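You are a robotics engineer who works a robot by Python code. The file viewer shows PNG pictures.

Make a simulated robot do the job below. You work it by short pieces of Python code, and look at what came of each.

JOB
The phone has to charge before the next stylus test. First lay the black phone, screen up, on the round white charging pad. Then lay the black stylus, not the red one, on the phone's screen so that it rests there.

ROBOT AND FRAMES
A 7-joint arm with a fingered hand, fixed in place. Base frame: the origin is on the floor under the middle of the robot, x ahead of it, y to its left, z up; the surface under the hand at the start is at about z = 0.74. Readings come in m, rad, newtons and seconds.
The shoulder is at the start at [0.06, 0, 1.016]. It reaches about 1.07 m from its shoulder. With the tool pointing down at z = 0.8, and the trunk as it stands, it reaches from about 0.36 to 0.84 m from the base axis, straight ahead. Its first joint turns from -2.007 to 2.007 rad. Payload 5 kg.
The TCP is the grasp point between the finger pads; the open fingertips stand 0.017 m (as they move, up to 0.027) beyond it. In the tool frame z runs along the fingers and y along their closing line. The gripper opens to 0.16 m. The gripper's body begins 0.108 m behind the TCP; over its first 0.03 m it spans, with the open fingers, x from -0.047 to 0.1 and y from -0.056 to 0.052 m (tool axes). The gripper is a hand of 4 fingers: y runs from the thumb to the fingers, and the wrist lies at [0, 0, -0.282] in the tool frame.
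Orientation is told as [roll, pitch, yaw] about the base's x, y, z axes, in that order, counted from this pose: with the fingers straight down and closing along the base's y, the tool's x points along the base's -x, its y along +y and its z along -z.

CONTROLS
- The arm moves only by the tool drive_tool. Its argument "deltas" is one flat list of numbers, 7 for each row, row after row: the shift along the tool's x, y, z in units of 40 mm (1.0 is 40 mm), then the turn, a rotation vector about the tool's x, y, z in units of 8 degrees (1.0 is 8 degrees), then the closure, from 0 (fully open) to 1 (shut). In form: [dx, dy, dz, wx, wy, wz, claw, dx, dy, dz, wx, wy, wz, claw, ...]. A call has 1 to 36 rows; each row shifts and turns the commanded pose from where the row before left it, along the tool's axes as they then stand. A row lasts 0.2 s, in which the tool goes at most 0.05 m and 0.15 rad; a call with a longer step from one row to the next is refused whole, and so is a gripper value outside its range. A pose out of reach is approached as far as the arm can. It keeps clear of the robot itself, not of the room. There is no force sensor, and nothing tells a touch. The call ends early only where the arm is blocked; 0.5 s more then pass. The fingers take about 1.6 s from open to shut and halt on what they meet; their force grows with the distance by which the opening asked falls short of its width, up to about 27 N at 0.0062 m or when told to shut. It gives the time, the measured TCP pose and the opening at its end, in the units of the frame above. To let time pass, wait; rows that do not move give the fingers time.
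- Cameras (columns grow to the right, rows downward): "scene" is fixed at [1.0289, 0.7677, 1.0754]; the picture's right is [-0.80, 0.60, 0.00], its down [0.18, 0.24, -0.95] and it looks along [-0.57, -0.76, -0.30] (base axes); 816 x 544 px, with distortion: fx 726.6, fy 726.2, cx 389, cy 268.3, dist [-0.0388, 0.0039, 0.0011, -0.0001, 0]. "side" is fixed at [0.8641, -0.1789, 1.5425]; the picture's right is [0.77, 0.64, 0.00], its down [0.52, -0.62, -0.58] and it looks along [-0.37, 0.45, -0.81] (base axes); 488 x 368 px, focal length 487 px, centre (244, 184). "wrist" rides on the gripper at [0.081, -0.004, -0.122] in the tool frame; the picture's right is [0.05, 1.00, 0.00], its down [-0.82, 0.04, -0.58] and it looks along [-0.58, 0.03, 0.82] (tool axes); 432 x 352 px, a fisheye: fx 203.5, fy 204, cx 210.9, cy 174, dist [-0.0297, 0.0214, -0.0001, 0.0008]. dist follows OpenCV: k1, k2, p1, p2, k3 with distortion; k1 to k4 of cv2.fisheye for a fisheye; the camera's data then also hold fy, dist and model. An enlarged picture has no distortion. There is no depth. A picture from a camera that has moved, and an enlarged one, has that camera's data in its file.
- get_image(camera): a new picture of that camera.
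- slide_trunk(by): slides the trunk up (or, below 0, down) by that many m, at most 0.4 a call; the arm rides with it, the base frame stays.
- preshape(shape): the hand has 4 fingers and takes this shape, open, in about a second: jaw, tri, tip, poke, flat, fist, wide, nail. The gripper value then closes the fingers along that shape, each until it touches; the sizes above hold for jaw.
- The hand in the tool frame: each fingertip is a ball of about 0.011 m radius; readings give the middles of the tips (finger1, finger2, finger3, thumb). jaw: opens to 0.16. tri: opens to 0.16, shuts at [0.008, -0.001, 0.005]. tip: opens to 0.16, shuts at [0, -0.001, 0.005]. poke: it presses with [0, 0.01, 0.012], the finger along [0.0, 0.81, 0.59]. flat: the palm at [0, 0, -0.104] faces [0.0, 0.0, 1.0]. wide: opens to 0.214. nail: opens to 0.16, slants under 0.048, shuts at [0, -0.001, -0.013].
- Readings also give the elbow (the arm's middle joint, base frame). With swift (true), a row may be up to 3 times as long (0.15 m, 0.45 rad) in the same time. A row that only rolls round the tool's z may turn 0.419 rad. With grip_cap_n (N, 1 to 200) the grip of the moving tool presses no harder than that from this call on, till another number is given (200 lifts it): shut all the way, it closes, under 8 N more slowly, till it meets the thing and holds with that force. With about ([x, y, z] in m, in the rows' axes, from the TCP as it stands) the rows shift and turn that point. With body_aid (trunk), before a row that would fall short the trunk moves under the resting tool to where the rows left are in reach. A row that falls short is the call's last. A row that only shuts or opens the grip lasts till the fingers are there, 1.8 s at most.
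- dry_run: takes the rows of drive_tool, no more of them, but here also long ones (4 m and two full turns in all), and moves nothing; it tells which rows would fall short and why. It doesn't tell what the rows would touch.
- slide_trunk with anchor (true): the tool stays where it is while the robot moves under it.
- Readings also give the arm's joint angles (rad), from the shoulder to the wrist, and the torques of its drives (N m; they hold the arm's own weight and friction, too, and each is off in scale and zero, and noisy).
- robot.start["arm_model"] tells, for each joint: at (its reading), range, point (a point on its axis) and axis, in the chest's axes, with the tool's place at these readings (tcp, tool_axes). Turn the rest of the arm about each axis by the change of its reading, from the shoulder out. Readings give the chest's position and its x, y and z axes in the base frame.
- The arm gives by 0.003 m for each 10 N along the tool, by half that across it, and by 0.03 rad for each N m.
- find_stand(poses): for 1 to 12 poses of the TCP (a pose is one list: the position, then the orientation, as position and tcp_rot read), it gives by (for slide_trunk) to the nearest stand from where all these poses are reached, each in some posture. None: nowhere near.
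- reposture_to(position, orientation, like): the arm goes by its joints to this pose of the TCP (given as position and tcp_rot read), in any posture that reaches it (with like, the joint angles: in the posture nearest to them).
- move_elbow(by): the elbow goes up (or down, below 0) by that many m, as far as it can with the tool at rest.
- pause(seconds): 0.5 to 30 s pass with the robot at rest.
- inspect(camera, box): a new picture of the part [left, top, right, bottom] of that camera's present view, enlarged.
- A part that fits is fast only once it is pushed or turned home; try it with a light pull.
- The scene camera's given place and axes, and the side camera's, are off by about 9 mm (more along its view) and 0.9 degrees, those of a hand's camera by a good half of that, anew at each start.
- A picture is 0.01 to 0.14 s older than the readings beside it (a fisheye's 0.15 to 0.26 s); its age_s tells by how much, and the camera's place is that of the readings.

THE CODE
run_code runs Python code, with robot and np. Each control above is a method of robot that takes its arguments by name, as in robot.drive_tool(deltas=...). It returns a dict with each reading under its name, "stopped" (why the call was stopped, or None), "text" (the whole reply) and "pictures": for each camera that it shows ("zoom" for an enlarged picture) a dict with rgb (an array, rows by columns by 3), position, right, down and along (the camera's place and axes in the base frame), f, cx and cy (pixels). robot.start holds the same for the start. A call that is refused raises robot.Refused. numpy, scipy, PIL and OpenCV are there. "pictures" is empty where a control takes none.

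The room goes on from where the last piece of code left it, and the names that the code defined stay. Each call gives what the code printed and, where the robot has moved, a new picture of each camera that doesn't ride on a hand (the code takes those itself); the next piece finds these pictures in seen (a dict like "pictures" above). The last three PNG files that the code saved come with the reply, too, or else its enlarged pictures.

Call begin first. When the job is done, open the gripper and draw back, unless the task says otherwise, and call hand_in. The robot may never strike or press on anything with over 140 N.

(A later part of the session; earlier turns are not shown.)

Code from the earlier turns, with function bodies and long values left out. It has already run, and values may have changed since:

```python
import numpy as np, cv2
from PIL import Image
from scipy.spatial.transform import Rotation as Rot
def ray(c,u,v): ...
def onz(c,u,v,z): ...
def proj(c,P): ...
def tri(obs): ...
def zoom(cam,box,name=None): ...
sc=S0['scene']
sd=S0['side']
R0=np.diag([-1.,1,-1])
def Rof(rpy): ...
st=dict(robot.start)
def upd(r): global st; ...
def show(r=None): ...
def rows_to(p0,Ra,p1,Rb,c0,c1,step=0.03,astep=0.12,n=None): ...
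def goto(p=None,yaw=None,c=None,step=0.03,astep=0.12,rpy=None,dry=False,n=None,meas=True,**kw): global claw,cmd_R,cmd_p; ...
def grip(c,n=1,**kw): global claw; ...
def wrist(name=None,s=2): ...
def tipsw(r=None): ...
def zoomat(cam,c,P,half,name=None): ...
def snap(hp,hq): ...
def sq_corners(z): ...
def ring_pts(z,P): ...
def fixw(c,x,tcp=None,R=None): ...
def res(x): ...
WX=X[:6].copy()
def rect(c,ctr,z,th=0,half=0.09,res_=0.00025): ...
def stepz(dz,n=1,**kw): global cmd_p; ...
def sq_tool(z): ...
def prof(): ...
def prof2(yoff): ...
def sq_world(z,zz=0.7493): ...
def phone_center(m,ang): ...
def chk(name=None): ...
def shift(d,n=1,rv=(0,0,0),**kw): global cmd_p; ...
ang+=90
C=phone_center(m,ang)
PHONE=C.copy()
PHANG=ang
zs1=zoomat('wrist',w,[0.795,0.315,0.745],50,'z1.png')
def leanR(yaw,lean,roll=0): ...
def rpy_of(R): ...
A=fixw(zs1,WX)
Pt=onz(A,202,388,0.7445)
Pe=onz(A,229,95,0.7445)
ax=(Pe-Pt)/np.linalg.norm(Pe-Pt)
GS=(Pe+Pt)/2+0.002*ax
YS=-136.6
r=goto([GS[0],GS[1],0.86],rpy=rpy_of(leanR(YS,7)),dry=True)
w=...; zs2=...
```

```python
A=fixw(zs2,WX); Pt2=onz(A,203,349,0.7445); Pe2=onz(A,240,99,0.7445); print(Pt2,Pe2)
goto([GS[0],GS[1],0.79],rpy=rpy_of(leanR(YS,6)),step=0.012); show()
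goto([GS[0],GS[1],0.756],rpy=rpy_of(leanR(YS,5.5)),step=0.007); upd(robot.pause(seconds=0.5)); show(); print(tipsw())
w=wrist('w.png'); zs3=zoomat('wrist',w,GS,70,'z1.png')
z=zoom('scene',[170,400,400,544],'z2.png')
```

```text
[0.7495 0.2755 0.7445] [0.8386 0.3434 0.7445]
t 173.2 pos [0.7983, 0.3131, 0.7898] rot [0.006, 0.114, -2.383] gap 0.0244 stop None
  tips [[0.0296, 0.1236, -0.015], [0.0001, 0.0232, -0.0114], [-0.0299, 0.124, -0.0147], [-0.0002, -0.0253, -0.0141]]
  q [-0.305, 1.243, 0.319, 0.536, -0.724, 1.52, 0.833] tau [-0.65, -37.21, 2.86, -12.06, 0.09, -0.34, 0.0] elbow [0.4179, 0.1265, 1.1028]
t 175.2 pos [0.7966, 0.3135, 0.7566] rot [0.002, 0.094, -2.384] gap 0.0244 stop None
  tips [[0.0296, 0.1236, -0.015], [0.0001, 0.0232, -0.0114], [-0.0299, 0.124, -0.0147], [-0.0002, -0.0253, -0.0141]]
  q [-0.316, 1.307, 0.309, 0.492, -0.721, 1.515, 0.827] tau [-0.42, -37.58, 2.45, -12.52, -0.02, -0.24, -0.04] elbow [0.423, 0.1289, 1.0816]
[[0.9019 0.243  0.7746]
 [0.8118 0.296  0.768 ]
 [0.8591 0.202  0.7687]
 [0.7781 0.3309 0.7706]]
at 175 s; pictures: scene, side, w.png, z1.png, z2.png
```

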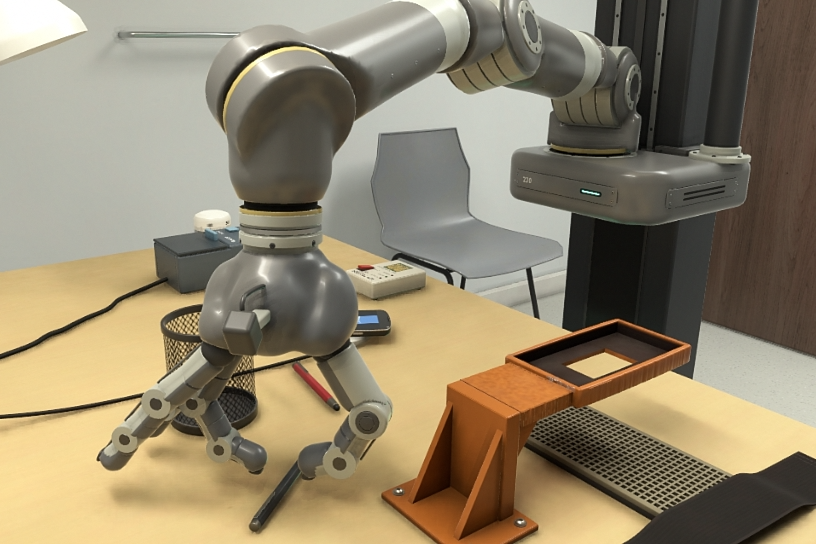

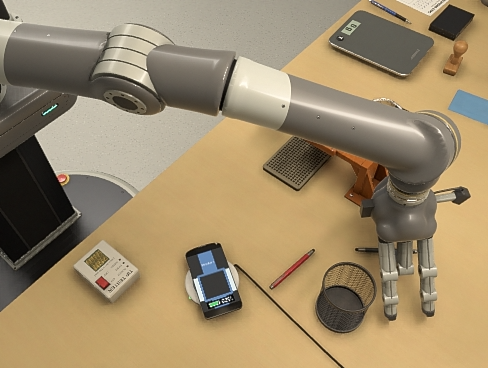

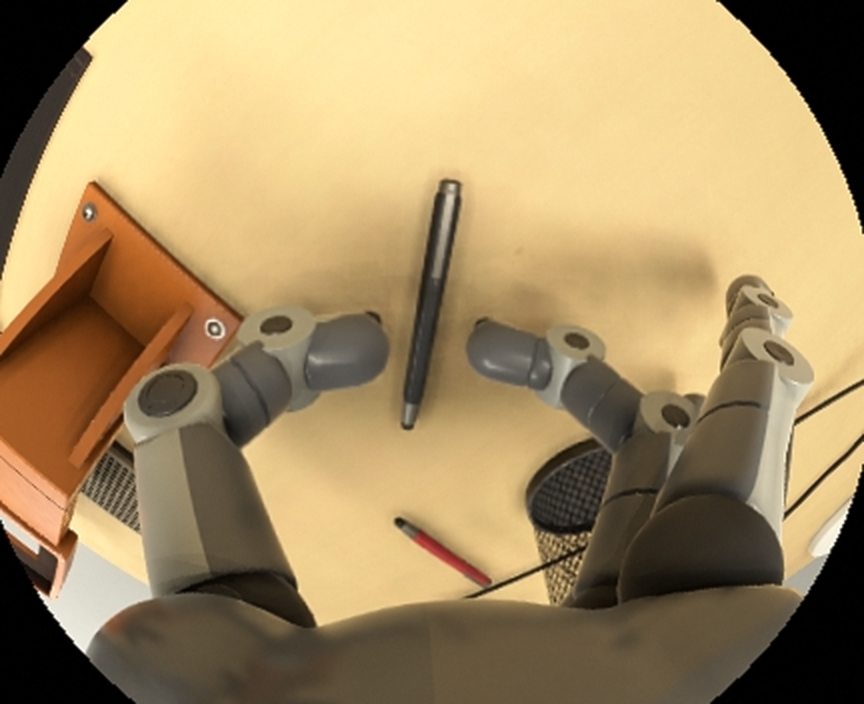

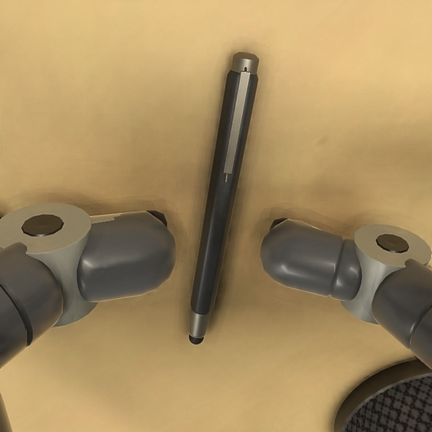

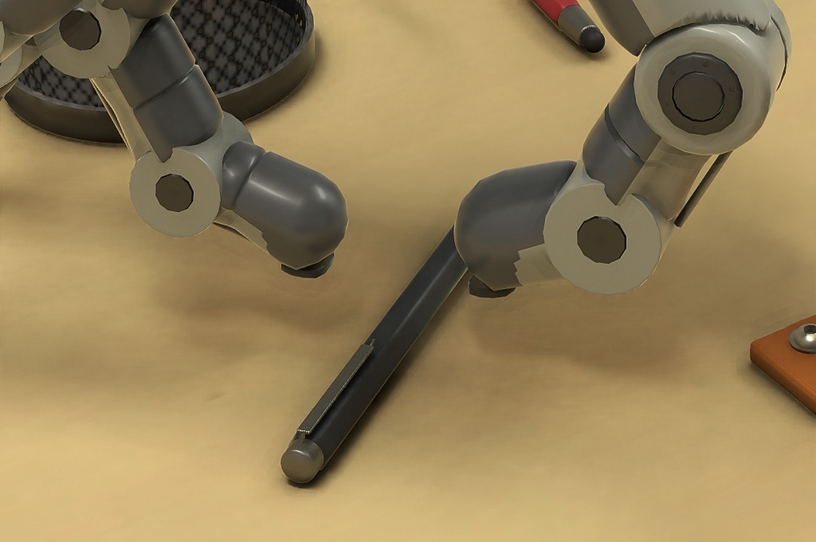

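```python
A=fixw(zs3,WX); Pt3=onz(A,195,345,0.7445); Pe3=onz(A,246,54,0.7445); print(Pt3,Pe3,(Pt3+Pe3)/2)
G3=(Pt3+Pe3)/2+0.002*ax
d=G3-np.array(st['position']); d[2]=-0.010; print(d)
shift(d,n=4)
for i in range(6):
    r=shift([0,0,-0.0013],n=1); print('   tips',np.array(r['fingertips'])[:,2])
    if r['joint torques'][1]>-36.0 or r['position'][2]<0.7400: break
print(tipsw())
w=wrist(); zs4=zoomat('wrist',w,GS,70,'z1.png')
z=zoom('scene',[170,400,400,544],'z2.png')
```

```text
[0.7485 0.2768 0.7445] [0.8384 0.3457 0.7445] [0.7935 0.3112 0.7445]
[-0.0016 -0.0011 -0.01  ]
pos [0.7959, 0.3122, 0.7467] rot [-0.006, 0.091, -2.382] tau [-38.17, 2.48, -12.25, 0.05, -0.28] None
pos [0.7961, 0.3121, 0.747] rot [-0.006, 0.093, -2.384] tau [-37.03, 2.36, -12.56, -0.04, -0.11] None
   tips [-0.015  -0.0114 -0.0147 -0.0141]
pos [0.797, 0.3123, 0.7445] rot [-0.006, 0.093, -2.382] tau [-37.52, 2.44, -12.42, 0.04, -0.31] None
   tips [-0.015  -0.0114 -0.0147 -0.0141]
pos [0.7959, 0.313, 0.7424] rot [-0.006, 0.093, -2.382] tau [-37.73, 2.38, -12.49, 0.03, -0.28] None
   tips [-0.015  -0.0114 -0.0147 -0.0141]
pos [0.7954, 0.3115, 0.7402] rot [-0.006, 0.091, -2.382] tau [-37.91, 2.76, -12.08, 0.08, -0.29] None
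   tips [-0.015  -0.0114 -0.0147 -0.0141]
pos [0.7953, 0.3125, 0.7397] rot [-0.006, 0.091, -2.382] tau [-37.84, 2.36, -12.42, 0.05, -0.26] None
   tips [-0.015  -0.0114 -0.0147 -0.0141]
[[0.9009 0.2422 0.7566]
 [0.8107 0.295  0.7509]
 [0.8582 0.2011 0.7509]
 [0.7769 0.3298 0.7539]]
at 179 s; pictures: scene, side, z1.png, z2.png
```

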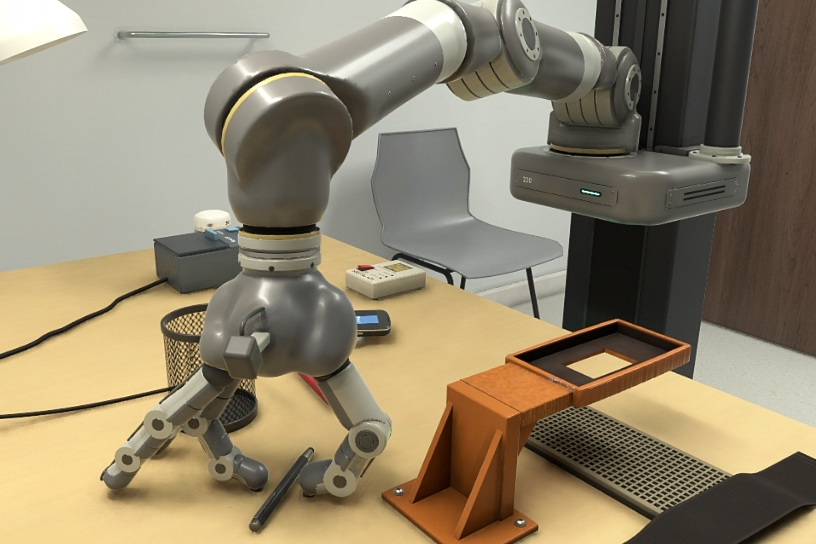

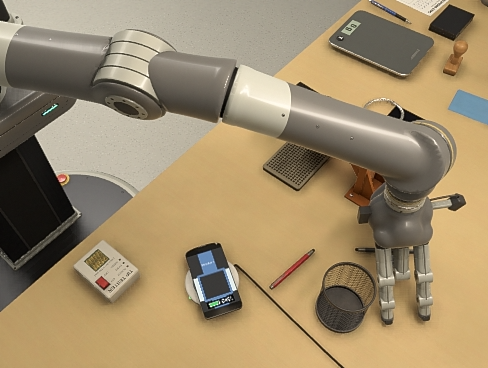

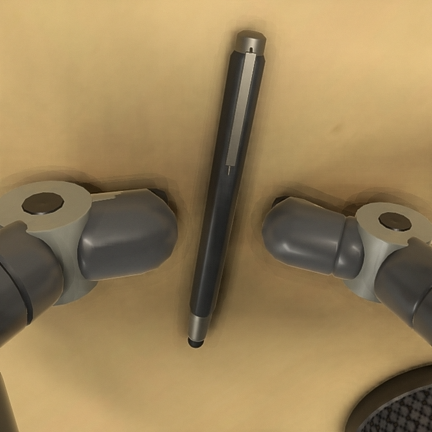

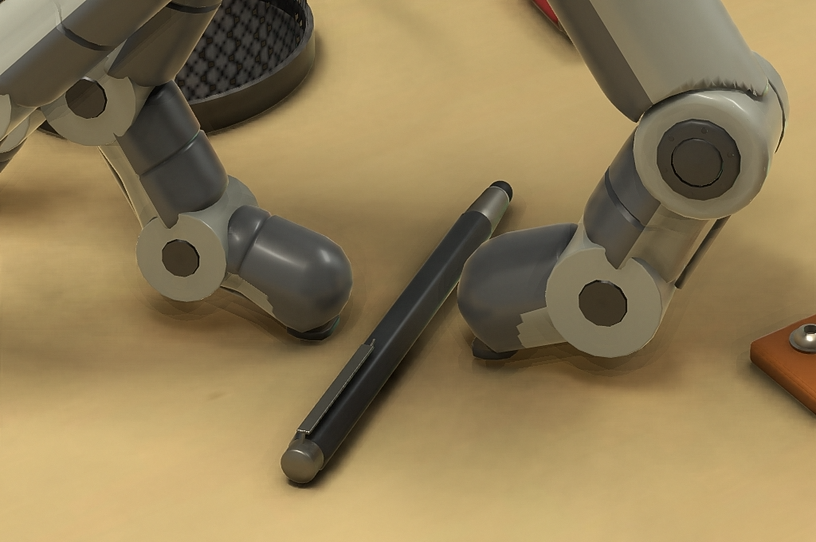

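```python
for i in range(4):
    r=shift([0,0,-0.0008],n=1); print('   tips',np.array(r['fingertips'])[:,2])
    if r['joint torques'][1]>-36.3: break
z=zoom('scene',[215,440,365,540],'z2.png')
```

```text
pos [0.7955, 0.3124, 0.7393] rot [-0.006, 0.093, -2.382] tau [-36.51, 2.35, -12.03, 0.1, -0.11] None
   tips [-0.015  -0.0119 -0.0147 -0.0141]
pos [0.7955, 0.3123, 0.7394] rot [-0.006, 0.093, -2.384] tau [-36.02, 2.28, -11.73, 0.03, -0.13] None
   tips [-0.015  -0.0119 -0.0147 -0.0141]
at 179 s; pictures: scene, side, z2.png
```

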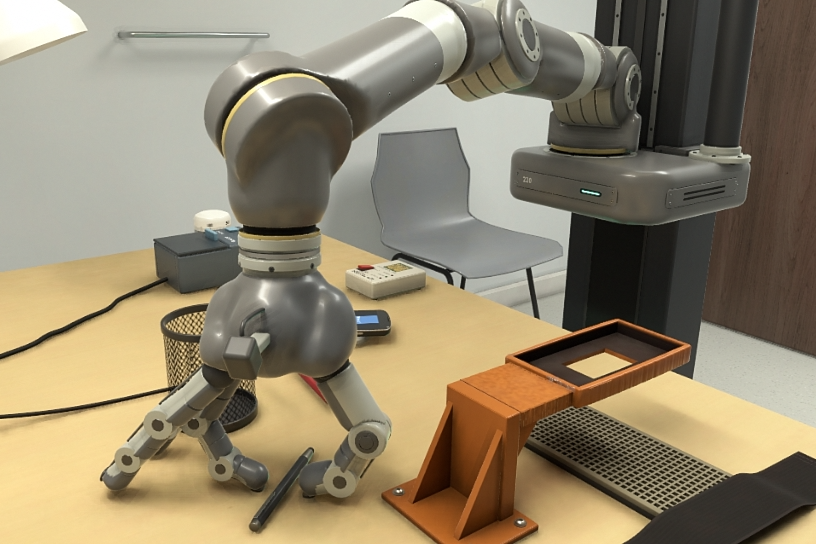

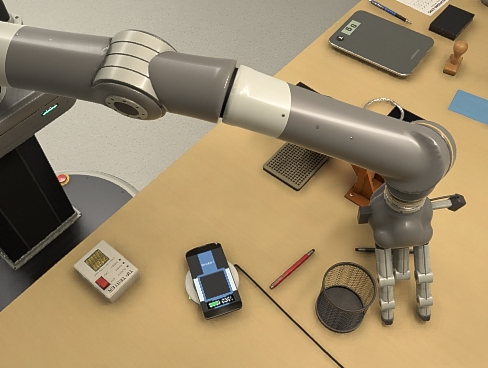

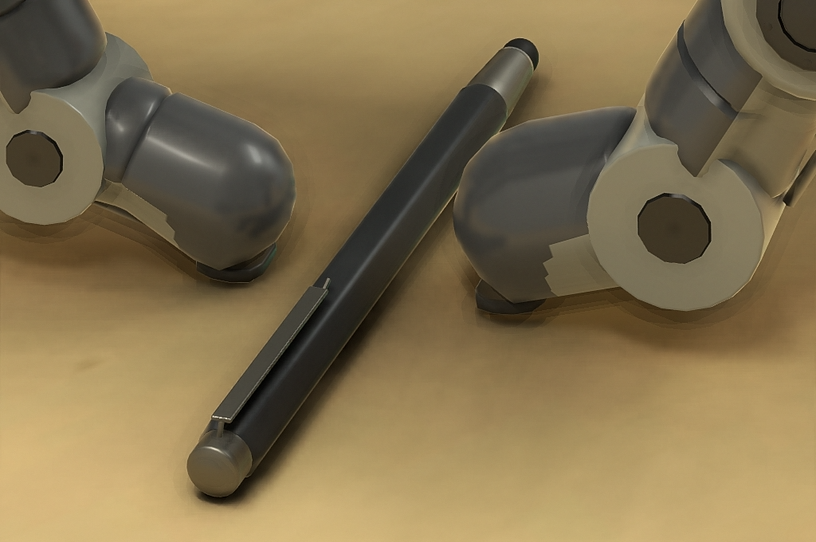

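```python
grip(1.0,grip_cap_n=5); grip(1.0,n=3); show()
za=zoom('scene',[215,440,365,540]); wa=zoom('wrist',[140,70,290,230])
shift([0,0,0.008],n=1); grip(1.0,n=2); show()
zb=zoom('scene',[215,440,365,540]); wb=zoom('wrist',[140,70,290,230])
Image.fromarray(np.vstack([za['rgb'],zb['rgb']])).save('a.png'); Image.fromarray(np.hstack([wa['rgb'],wb['rgb']])).save('b.png')
```

```text
t 182.3 pos [0.7987, 0.3103, 0.741] rot [0.027, 0.094, -2.381] gap 0.0024 stop None
  tips [[0.0301, 0.106, -0.001], [0.0001, 0.0096, -0.0121], [-0.0298, 0.1136, -0.0071], [-0.0005, -0.0147, -0.0142]]
  q [-0.321, 1.319, 0.3, 0.506, -0.723, 1.473, 0.855] tau [-2.47, -32.02, 3.55, -8.76, 1.24, 0.43, -0.01] elbow [0.421, 0.1301, 1.078]
pos [0.7968, 0.3108, 0.7474] rot [0.009, 0.09, -2.381] tau [-34.59, 2.77, -10.72, 0.56, 0.1] None
t 183.9 pos [0.7973, 0.3124, 0.748] rot [0.015, 0.089, -2.382] gap 0.0024 stop None
  tips [[0.0296, 0.0996, 0.002], [0.0001, 0.0096, -0.0121], [-0.0303, 0.1054, -0.0024], [-0.0005, -0.0147, -0.0142]]
  q [-0.321, 1.321, 0.298, 0.483, -0.721, 1.506, 0.831] tau [-1.64, -33.75, 2.93, -10.66, 0.78, 0.35, 0.04] elbow [0.4194, 0.1337, 1.0736]
at 184 s; pictures: scene, side, a.png, b.png
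```

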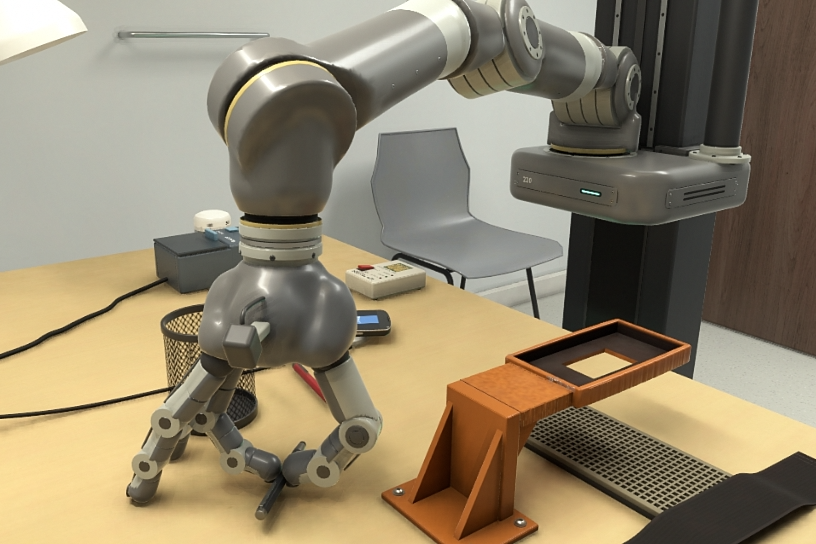

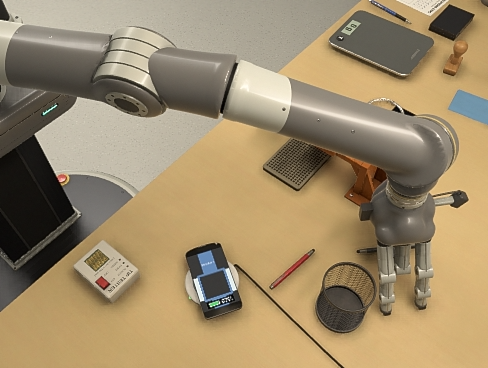

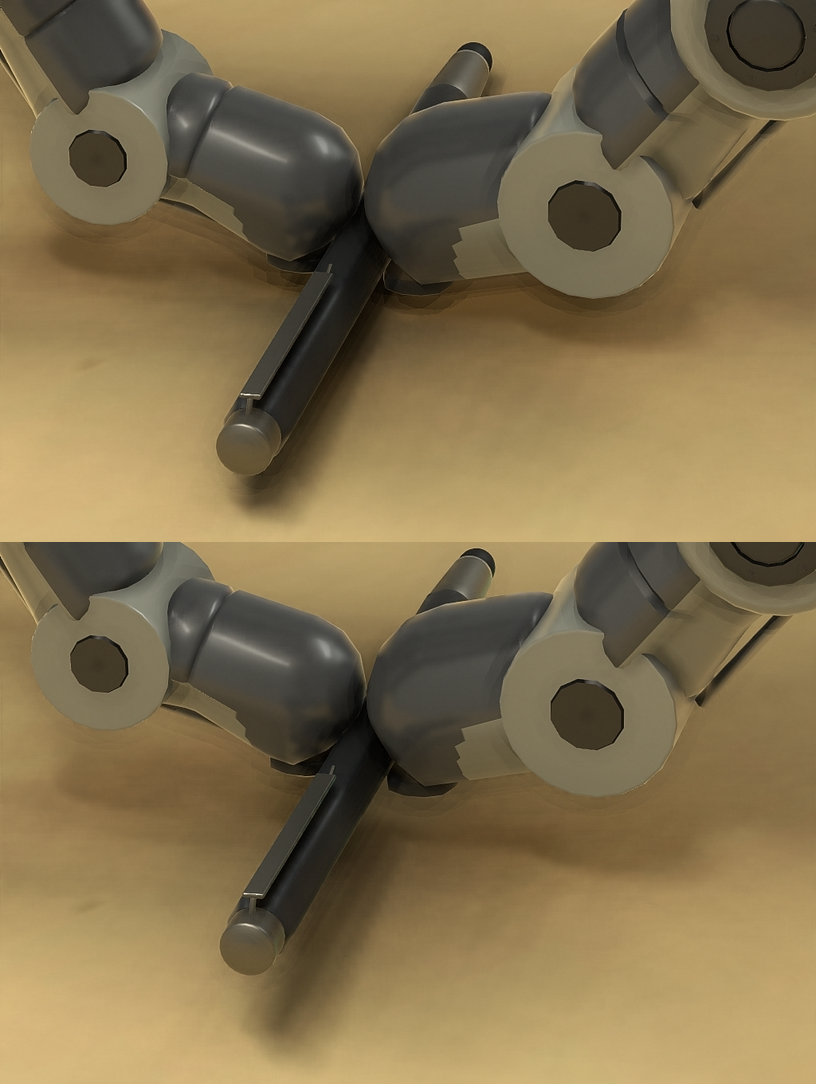

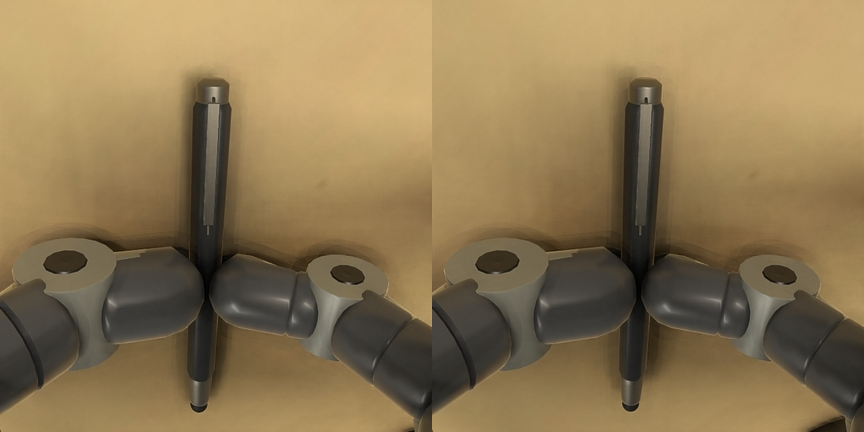

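```python
shift([0,0,0.032],n=4); show()
for i in range(2):
    upd(robot.pause(seconds=1.5)); print(st['finger_gap'],st['fingertips'])
wb=zoom('wrist',[140,70,290,230],'z1.png')
z=zoom('scene',[110,360,380,540],'z2.png')
```

```text
pos [0.7971, 0.3123, 0.7804] rot [-0.003, 0.088, -2.38] tau [-37.32, 2.03, -12.8, -0.08, -0.14] None
t 185.1 pos [0.7971, 0.3123, 0.7804] rot [-0.003, 0.088, -2.38] gap 0.0024 stop None
  tips [[0.0296, 0.0996, 0.002], [0.0001, 0.0096, -0.0121], [-0.0299, 0.1009, 0.0014], [0.0001, -0.0141, -0.0146]]
  q [-0.323, 1.292, 0.291, 0.461, -0.721, 1.574, 0.794] tau [-0.96, -37.32, 2.03, -12.8, -0.08, -0.14, -0.08] elbow [0.418, 0.1307, 1.0849]
0.0024 [[0.0296, 0.0996, 0.002], [0.0001, 0.0096, -0.0121], [-0.0299, 0.1009, 0.0014], [0.0001, -0.0141, -0.0146]]
0.0024 [[0.0296, 0.0996, 0.002], [0.0001, 0.0096, -0.0121], [-0.0299, 0.1009, 0.0014], [0.0001, -0.0141, -0.0146]]
at 188 s; pictures: scene, side, z1.png, z2.png
```

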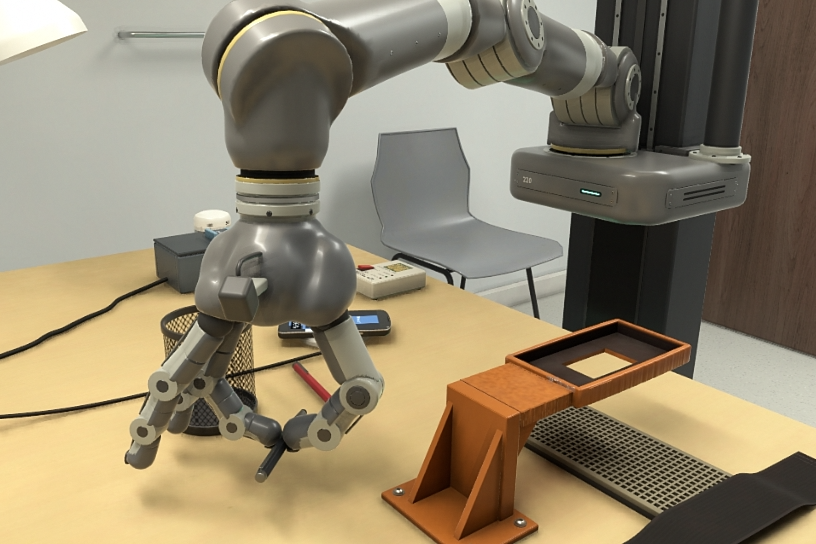

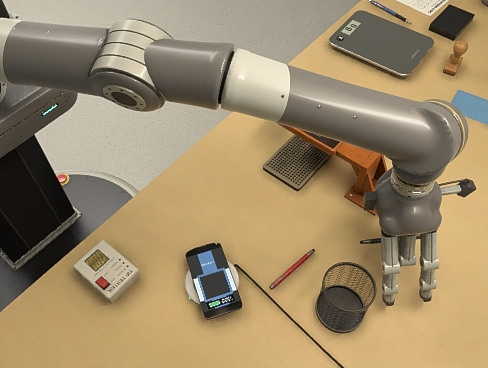

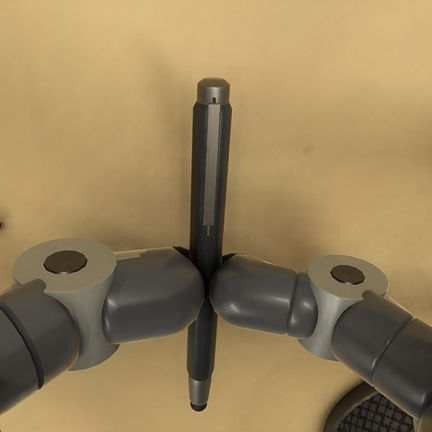

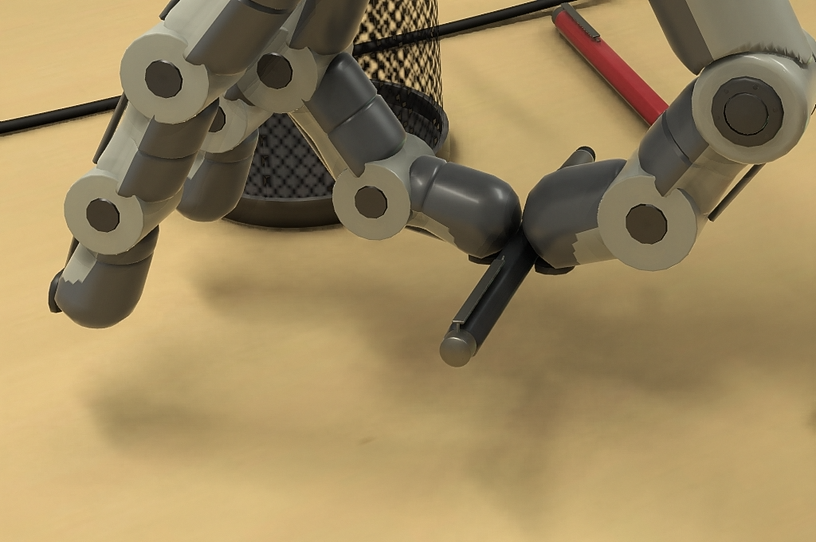

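```python
goto([0.795,0.314,0.868],rpy=rpy_of(leanR(YS,7)),step=0.008); print(st['finger_gap'],st['position'])
goto([0.68,0.20,0.872],rpy=rpy_of(leanR(-150,3)),step=0.012,astep=0.05); print(st['finger_gap'],st['position'])
YP=-205.0
goto([PHONE[0],PHONE[1],0.86],rpy=rpy_of(leanR(YP,2)),step=0.012,astep=0.05); show()
goto([PHONE[0],PHONE[1],0.80],step=0.008); upd(robot.pause(seconds=0.5)); show(); print(tipsw())
wb=zoom('wrist',[130,50,300,240],'z1.png')
zs=zoom('scene',[250,250,430,370],'z2.png')
w=wrist('w.png')
```

```text
0.0024 [0.7934, 0.3141, 0.8659]
0.0024 [0.6796, 0.2012, 0.872]
t 198.4 pos [0.5934, 0.0634, 0.861] rot [-0.002, 0.039, 2.705] gap 0.0024 stop None
  tips [[0.0296, 0.0996, 0.002], [0.0001, 0.0096, -0.0121], [-0.0299, 0.1009, 0.0014], [0.0001, -0.0141, -0.0146]]
  q [0.002, 0.422, 0.161, 1.817, -0.386, 1.025, 1.946] tau [-0.69, -23.04, 1.27, -11.24, -0.17, 0.02, -0.08] elbow [0.2513, 0.0062, 1.3547]
t 200.8 pos [0.5907, 0.0648, 0.7996] rot [0.0, 0.039, 2.707] gap 0.0024 stop None
  tips [[0.0296, 0.0996, 0.002], [0.0001, 0.0096, -0.0121], [-0.0299, 0.1009, 0.0014], [0.0001, -0.0141, -0.0146]]
  q [0.009, 0.515, 0.173, 1.859, -0.384, 0.871, 2.032] tau [-0.34, -24.48, 1.63, -9.94, -0.07, -0.06, -0.01] elbow [0.2832, 0.0062, 1.3332]
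[[ 0.5757 -0.038   0.7988]
 [ 0.5863  0.0562  0.8117]
 [ 0.5212 -0.0142  0.797 ]
 [ 0.5962  0.0778  0.8142]]
at 201 s; pictures: scene, side, z1.png, z2.png, w.png
```

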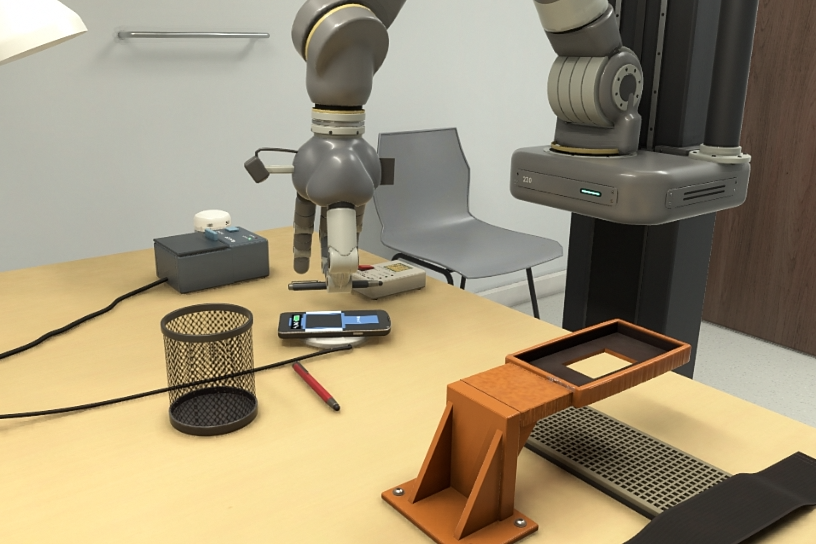

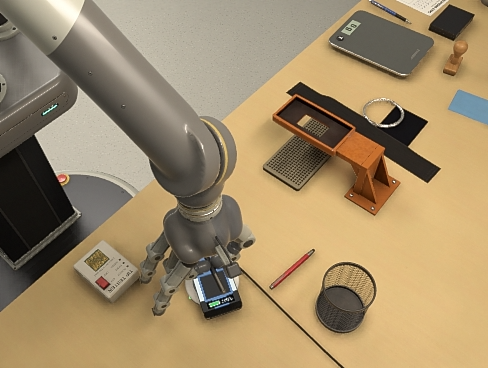

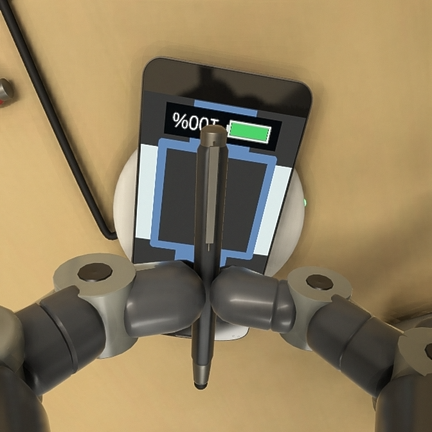

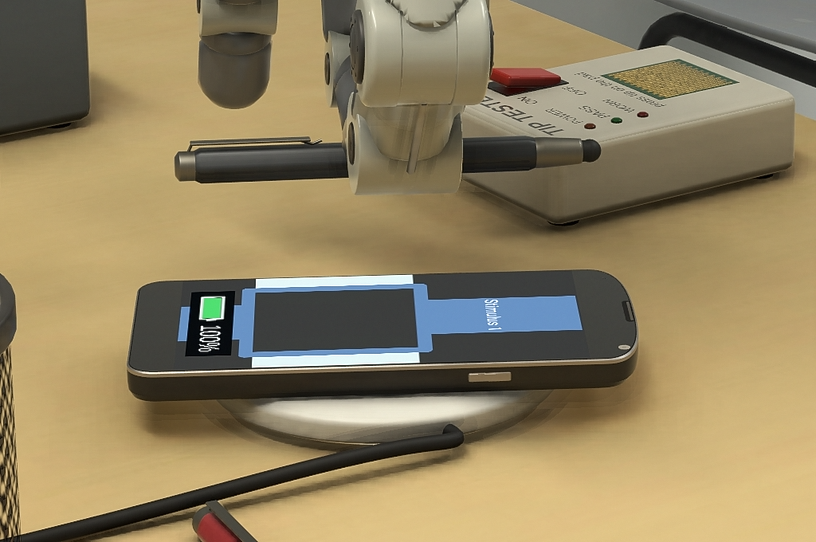

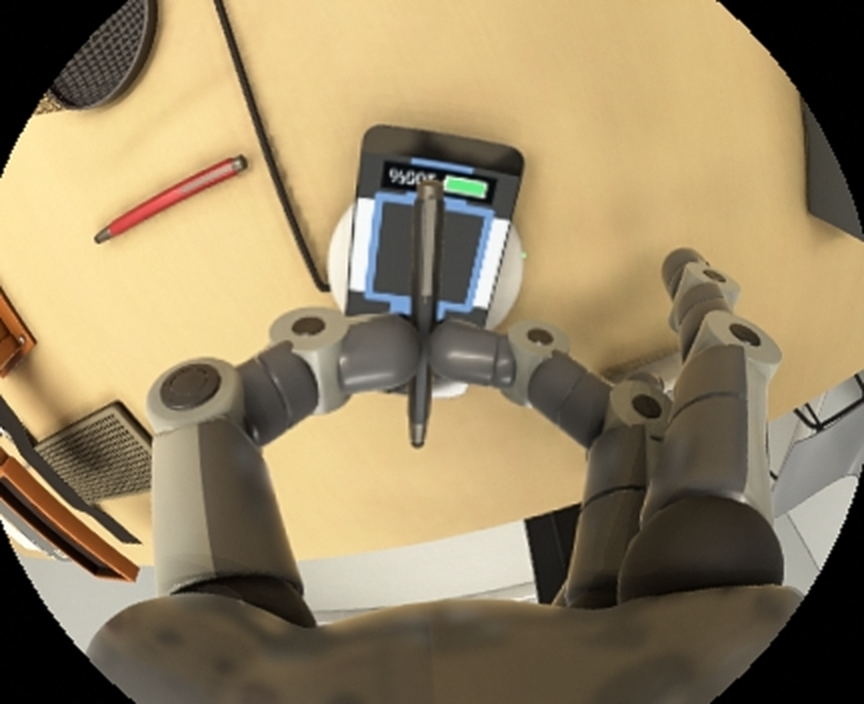

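```python
R=Rof(st['tcp_rot']); p=np.array(st['position']); hx=R[:,0].copy(); hx[2]=0; hx/=np.linalg.norm(hx)
def slope(a,b): return np.degrees(np.arctan2(b[1]-a[1],b[0]-a[0]))
q=proj(zs,np.array([p+[0,0,.005]+0.054*hx,p+[0,0,.005]-0.058*hx])); print(q,slope(*q),slope((177,167),(600,151)))
a=np.radians(PHANG); E1=np.array([np.cos(a),np.sin(a),0]); E2=np.array([-np.sin(a),np.cos(a),0])
q=proj(zs,np.array([PHONE+0.033*E1-0.055*E2,PHONE+0.033*E1+0.055*E2])); print(q,slope(*q),slope((170,374),(590,364)))
A=fixw(dict(wb,R=R),WX)
for uv in ((214,128),(200,388)): print((onz(A,*uv,p[2]+0.005)-p)@R)
```

```text
[[151.1528 144.229 ]
 [570.7108 116.7383]] -3.7488219772184133 -2.1661835619301284
[[143.6812 344.3479]
 [568.598  328.0815]] -2.1923002256153863 -1.3639275316029187
[ 0.0563 -0.0016 -0.0028]
[-0.054  -0.0014 -0.0071]
at 201 s; pictures: none, as the robot has not moved
```

```python
T=PHONE-Rof(st['tcp_rot'])@[0.001,-0.0015,0]
goto([T[0],T[1],0.775],rpy=rpy_of(leanR(YP,1.4)),step=0.006); show()
goto([T[0],T[1],0.764],step=0.003); upd(robot.pause(seconds=0.5)); show(); print(tipsw())
zs=zoom('scene',[265,280,405,373],'z2.png')
z=zoom('side',[90,230,270,340],'z3.png')
wb=zoom('wrist',[130,50,300,240],'z1.png')
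```

```text
t 202.1 pos [0.5907, 0.0651, 0.7749] rot [-0.002, 0.018, 2.706] gap 0.0024 stop None
  tips [[0.0296, 0.0996, 0.002], [0.0001, 0.0096, -0.0121], [-0.0299, 0.1009, 0.0014], [0.0001, -0.0141, -0.0146]]
  q [0.012, 0.564, 0.169, 1.855, -0.367, 0.833, 2.032] tau [-0.54, -25.42, 1.52, -9.4, -0.01, -0.11, 0.02] elbow [0.3011, 0.0039, 1.323]
t 204.0 pos [0.5894, 0.0628, 0.7636] rot [0.004, 0.025, 2.701] gap 0.0024 stop None
  tips [[0.0296, 0.0996, 0.002], [0.0001, 0.0096, -0.0121], [-0.0299, 0.1009, 0.0014], [0.0001, -0.0141, -0.0146]]
  q [0.0, 0.581, 0.155, 1.861, -0.37, 0.805, 2.054] tau [-0.36, -25.17, 1.67, -9.59, -0.05, -0.02, -0.05] elbow [0.3018, 0.0058, 1.319]
[[ 0.5737 -0.0399  0.7627]
 [ 0.5851  0.0542  0.7757]
 [ 0.5194 -0.0157  0.7619]
 [ 0.5952  0.0757  0.7781]]
at 204 s; pictures: scene, side, z2.png, z3.png, z1.png
```

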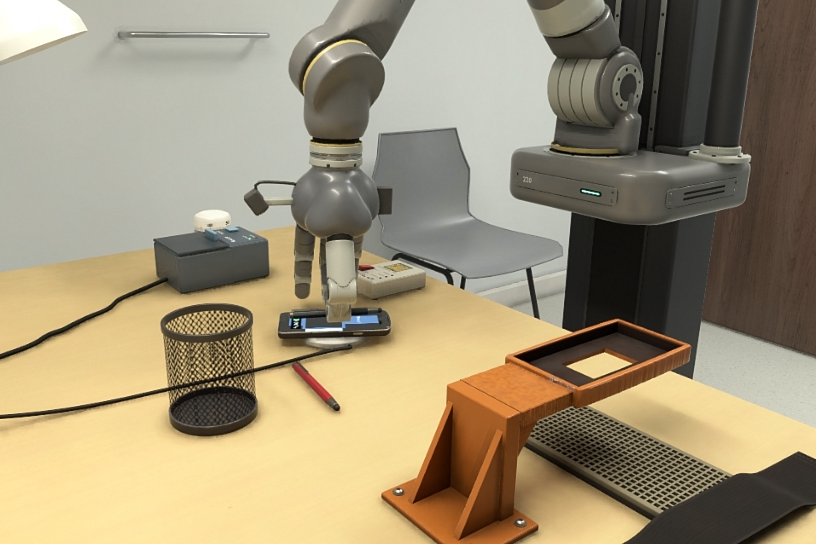

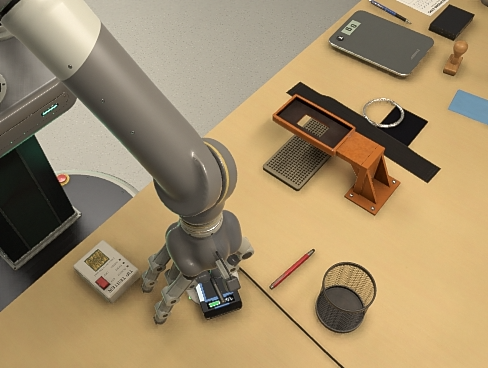

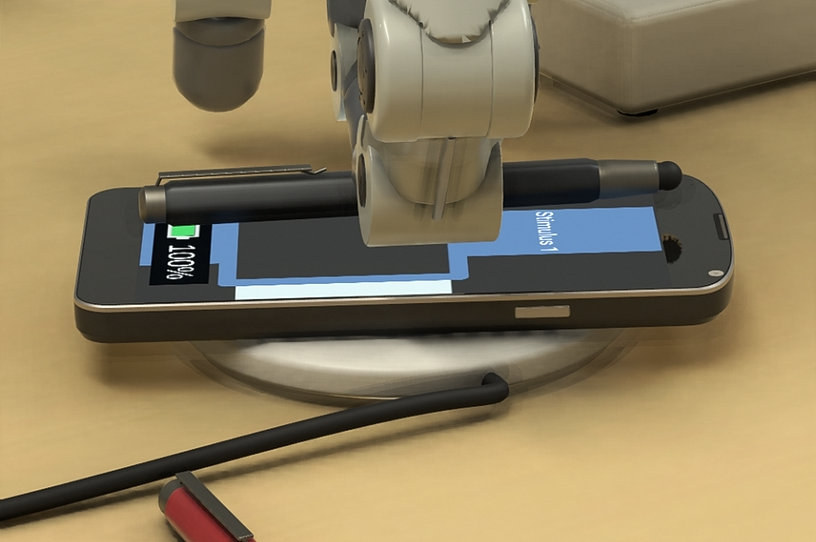

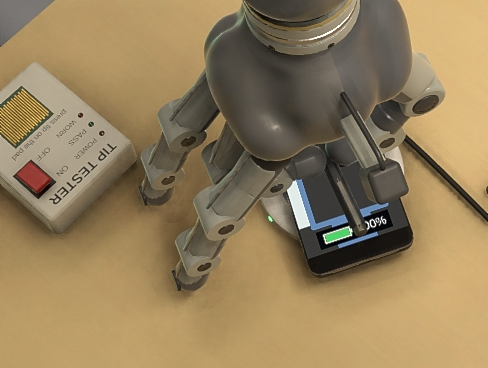

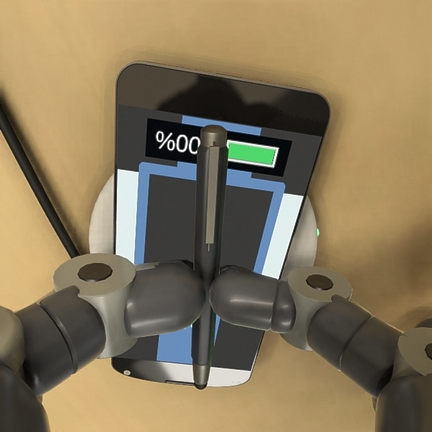

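```python
shift([0.002,0.0012,-0.001],n=2)
for i in range(6):
    r=shift([0,0,-0.0008],n=1)
    if r['joint torques'][1]>-24.5: break
show()
zs=zoom('scene',[265,280,405,373],'z2.png')
wb=zoom('wrist',[130,50,300,240],'z1.png')
```

```text
pos [0.5931, 0.0645, 0.7629] rot [0.004, 0.025, 2.701] tau [-25.18, 1.72, -9.17, 0.02, -0.12] None
pos [0.5932, 0.0635, 0.762] rot [0.004, 0.025, 2.701] tau [-25.26, 1.49, -9.68, -0.02, -0.08] None
pos [0.5932, 0.0635, 0.7621] rot [0.004, 0.025, 2.701] tau [-25.61, 1.68, -9.42, -0.04, -0.05] None
pos [0.5941, 0.0633, 0.7605] rot [0.004, 0.025, 2.701] tau [-24.98, 1.42, -9.3, 0.02, -0.11] None
pos [0.5937, 0.0627, 0.7587] rot [0.004, 0.025, 2.701] tau [-24.93, 1.43, -9.21, 0.0, 0.05] None
pos [0.5932, 0.064, 0.7586] rot [0.004, 0.025, 2.701] tau [-24.32, 1.24, -8.46, -0.12, 0.1] None
t 207.4 pos [0.5932, 0.064, 0.7586] rot [0.004, 0.025, 2.701] gap 0.0026 stop None
  tips [[0.0296, 0.0996, 0.002], [0.0007, 0.0103, -0.0127], [-0.0299, 0.1009, 0.0014], [0.0001, -0.0141, -0.0146]]
  q [-0.003, 0.595, 0.152, 1.852, -0.368, 0.798, 2.058] tau [-0.25, -24.32, 1.24, -8.46, -0.12, 0.1, -0.04] elbow [0.308, 0.0048, 1.3106]
at 207 s; pictures: scene, side, z2.png, z1.png
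```

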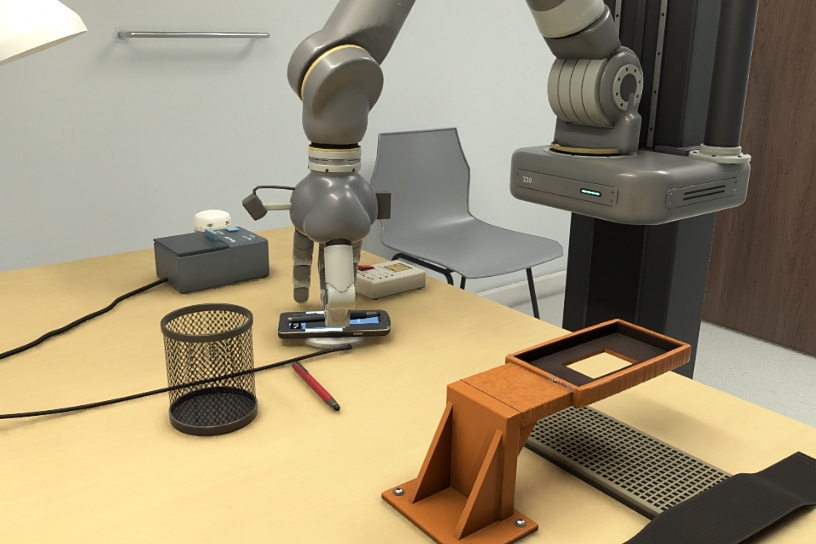

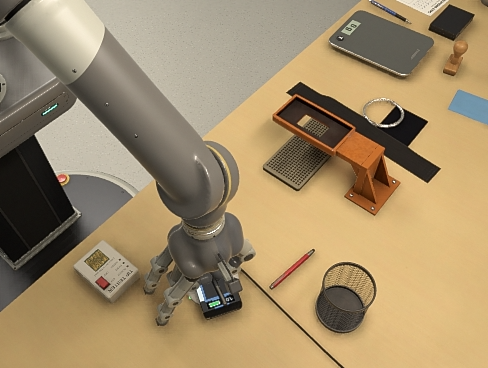

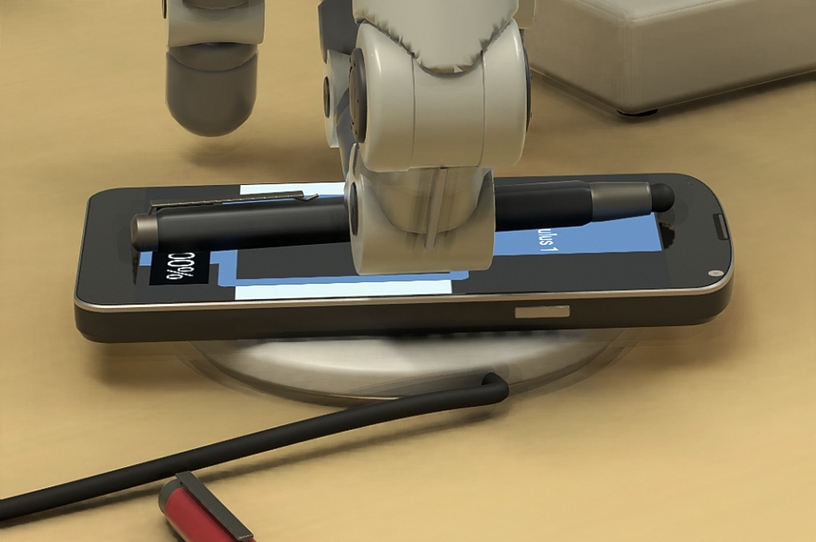

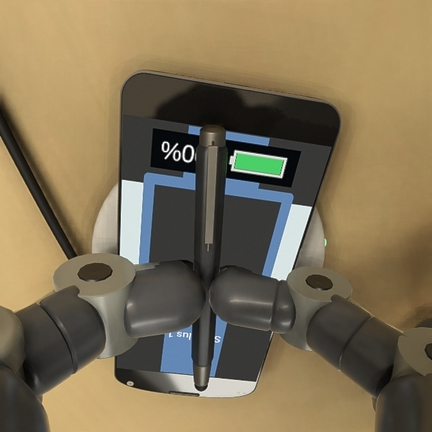

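```python
shift([0,0,0.0007],n=1)
r=upd(robot.drive_tool(deltas=[v for c in (0.975,0.95,0.925,0.90,0.875,0.85) for v in (0,0,0,0,0,0,c)])); claw=0.85
grip(0.85,n=3); show()
zs=zoom('scene',[265,280,405,373],'z2.png')
wb=zoom('wrist',[130,50,300,240],'z1.png')
```

```text
pos [0.593, 0.0639, 0.7586] rot [0.004, 0.025, 2.701] tau [-24.98, 1.49, -9.48, -0.04, 0.08] None
t 210.8 pos [0.5932, 0.064, 0.7588] rot [0.004, 0.025, 2.701] gap 0.0226 stop None
  tips [[0.0307, 0.1249, -0.0148], [0.0004, 0.0234, -0.0106], [-0.0296, 0.1234, -0.0144], [-0.0006, -0.0235, -0.0142]]
  q [-0.003, 0.595, 0.152, 1.852, -0.368, 0.799, 2.058] tau [-0.39, -25.1, 1.62, -9.32, -0.07, -0.02, -0.03] elbow [0.308, 0.0048, 1.3106]
at 211 s; pictures: scene, side, z2.png, z1.png
```

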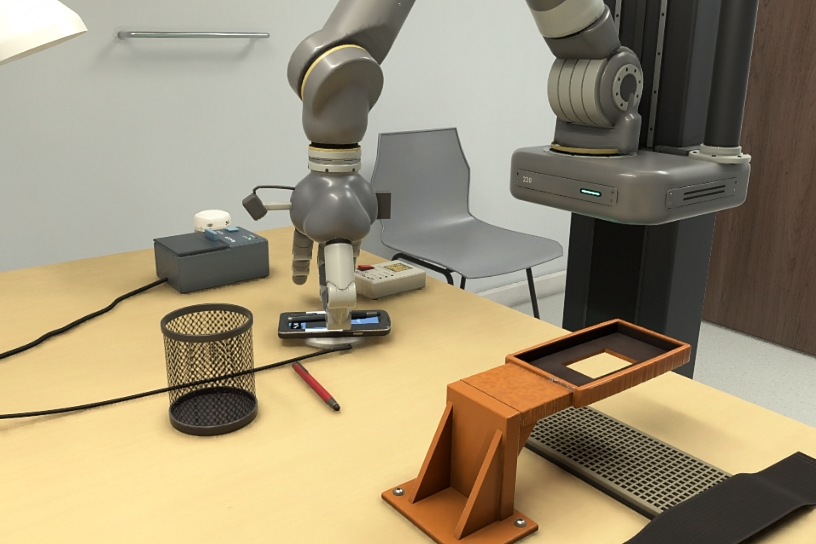

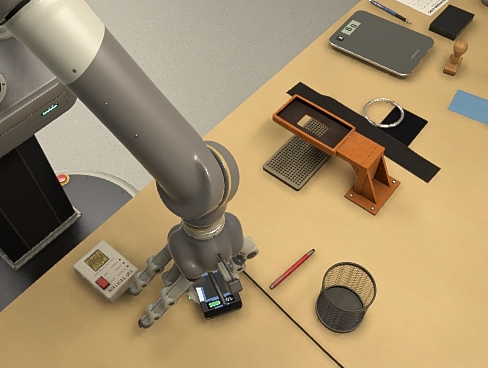

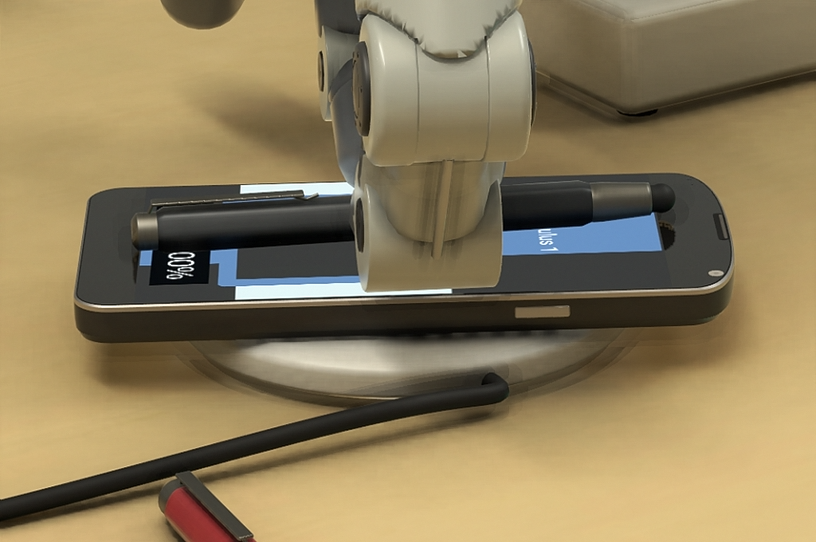

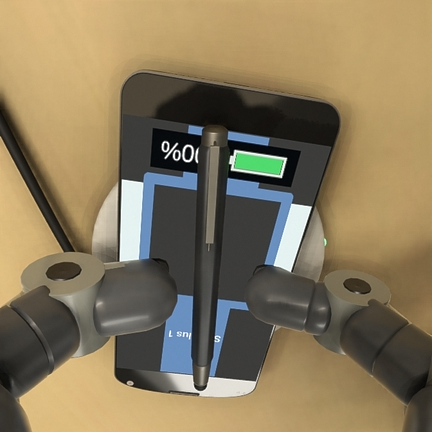

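```python
shift([0,0,0.024],n=6)
goto([0.593,0.064,0.90],step=0.02)
goto([0.50,0.22,0.99],yaw=-100,step=0.025)
upd(robot.preshape(shape='jaw')); claw=0
goto([0.47,0.313,1.0],yaw=0,step=0.025)
za=zoom('side',[170,235,270,325])
upd(robot.pause(seconds=5)); show()
zb=zoom('side',[170,235,270,325],'z1.png')
print('change over 5 s',np.abs(cv2.GaussianBlur(za['rgb'],(5,5),0).astype(int)-cv2.GaussianBlur(zb['rgb'],(5,5),0)).max())
zs=zoom('scene',[265,280,405,373],'z2.png')
s1=robot.get_image(camera='scene')['pictures']['scene']['rgb']; s2=robot.get_image(camera='side')['pictures']['side']['rgb']
d1=np.clip(np.abs(s1.astype(int)-sc['rgb'])*3,0,255).astype(np.uint8); d2=np.clip(np.abs(s2.astype(int)-sd['rgb'])*3,0,255).astype(np.uint8)
out=np.zeros((544,816+488,3),np.uint8); out[:,:816]=d1; out[:368,816:]=d2; Image.fromarray(out).save('d.png')
```

```text
pos [0.5927, 0.0639, 0.7851] rot [0.004, 0.026, 2.701] tau [-24.01, 1.5, -10.11, -0.14, 0.05] None
t 226.9 pos [0.4693, 0.3139, 1.0007] rot [-0.001, -0.002, 0.004] gap 0.1596 stop None
  tips [[0.0301, 0.0903, 0.0057], [0.0003, 0.0913, 0.0065], [-0.0298, 0.0901, 0.0055], [0.0002, -0.093, 0.0049]]
  q [0.035, 0.342, 0.852, 1.677, -0.698, 1.475, -1.124] tau [-0.47, -17.98, 4.07, -12.18, 0.07, -0.05, -0.04] elbow [0.2176, 0.0241, 1.37]
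change over 5 s 3
at 227 s; pictures: scene, side, z1.png, z2.png, d.png
```

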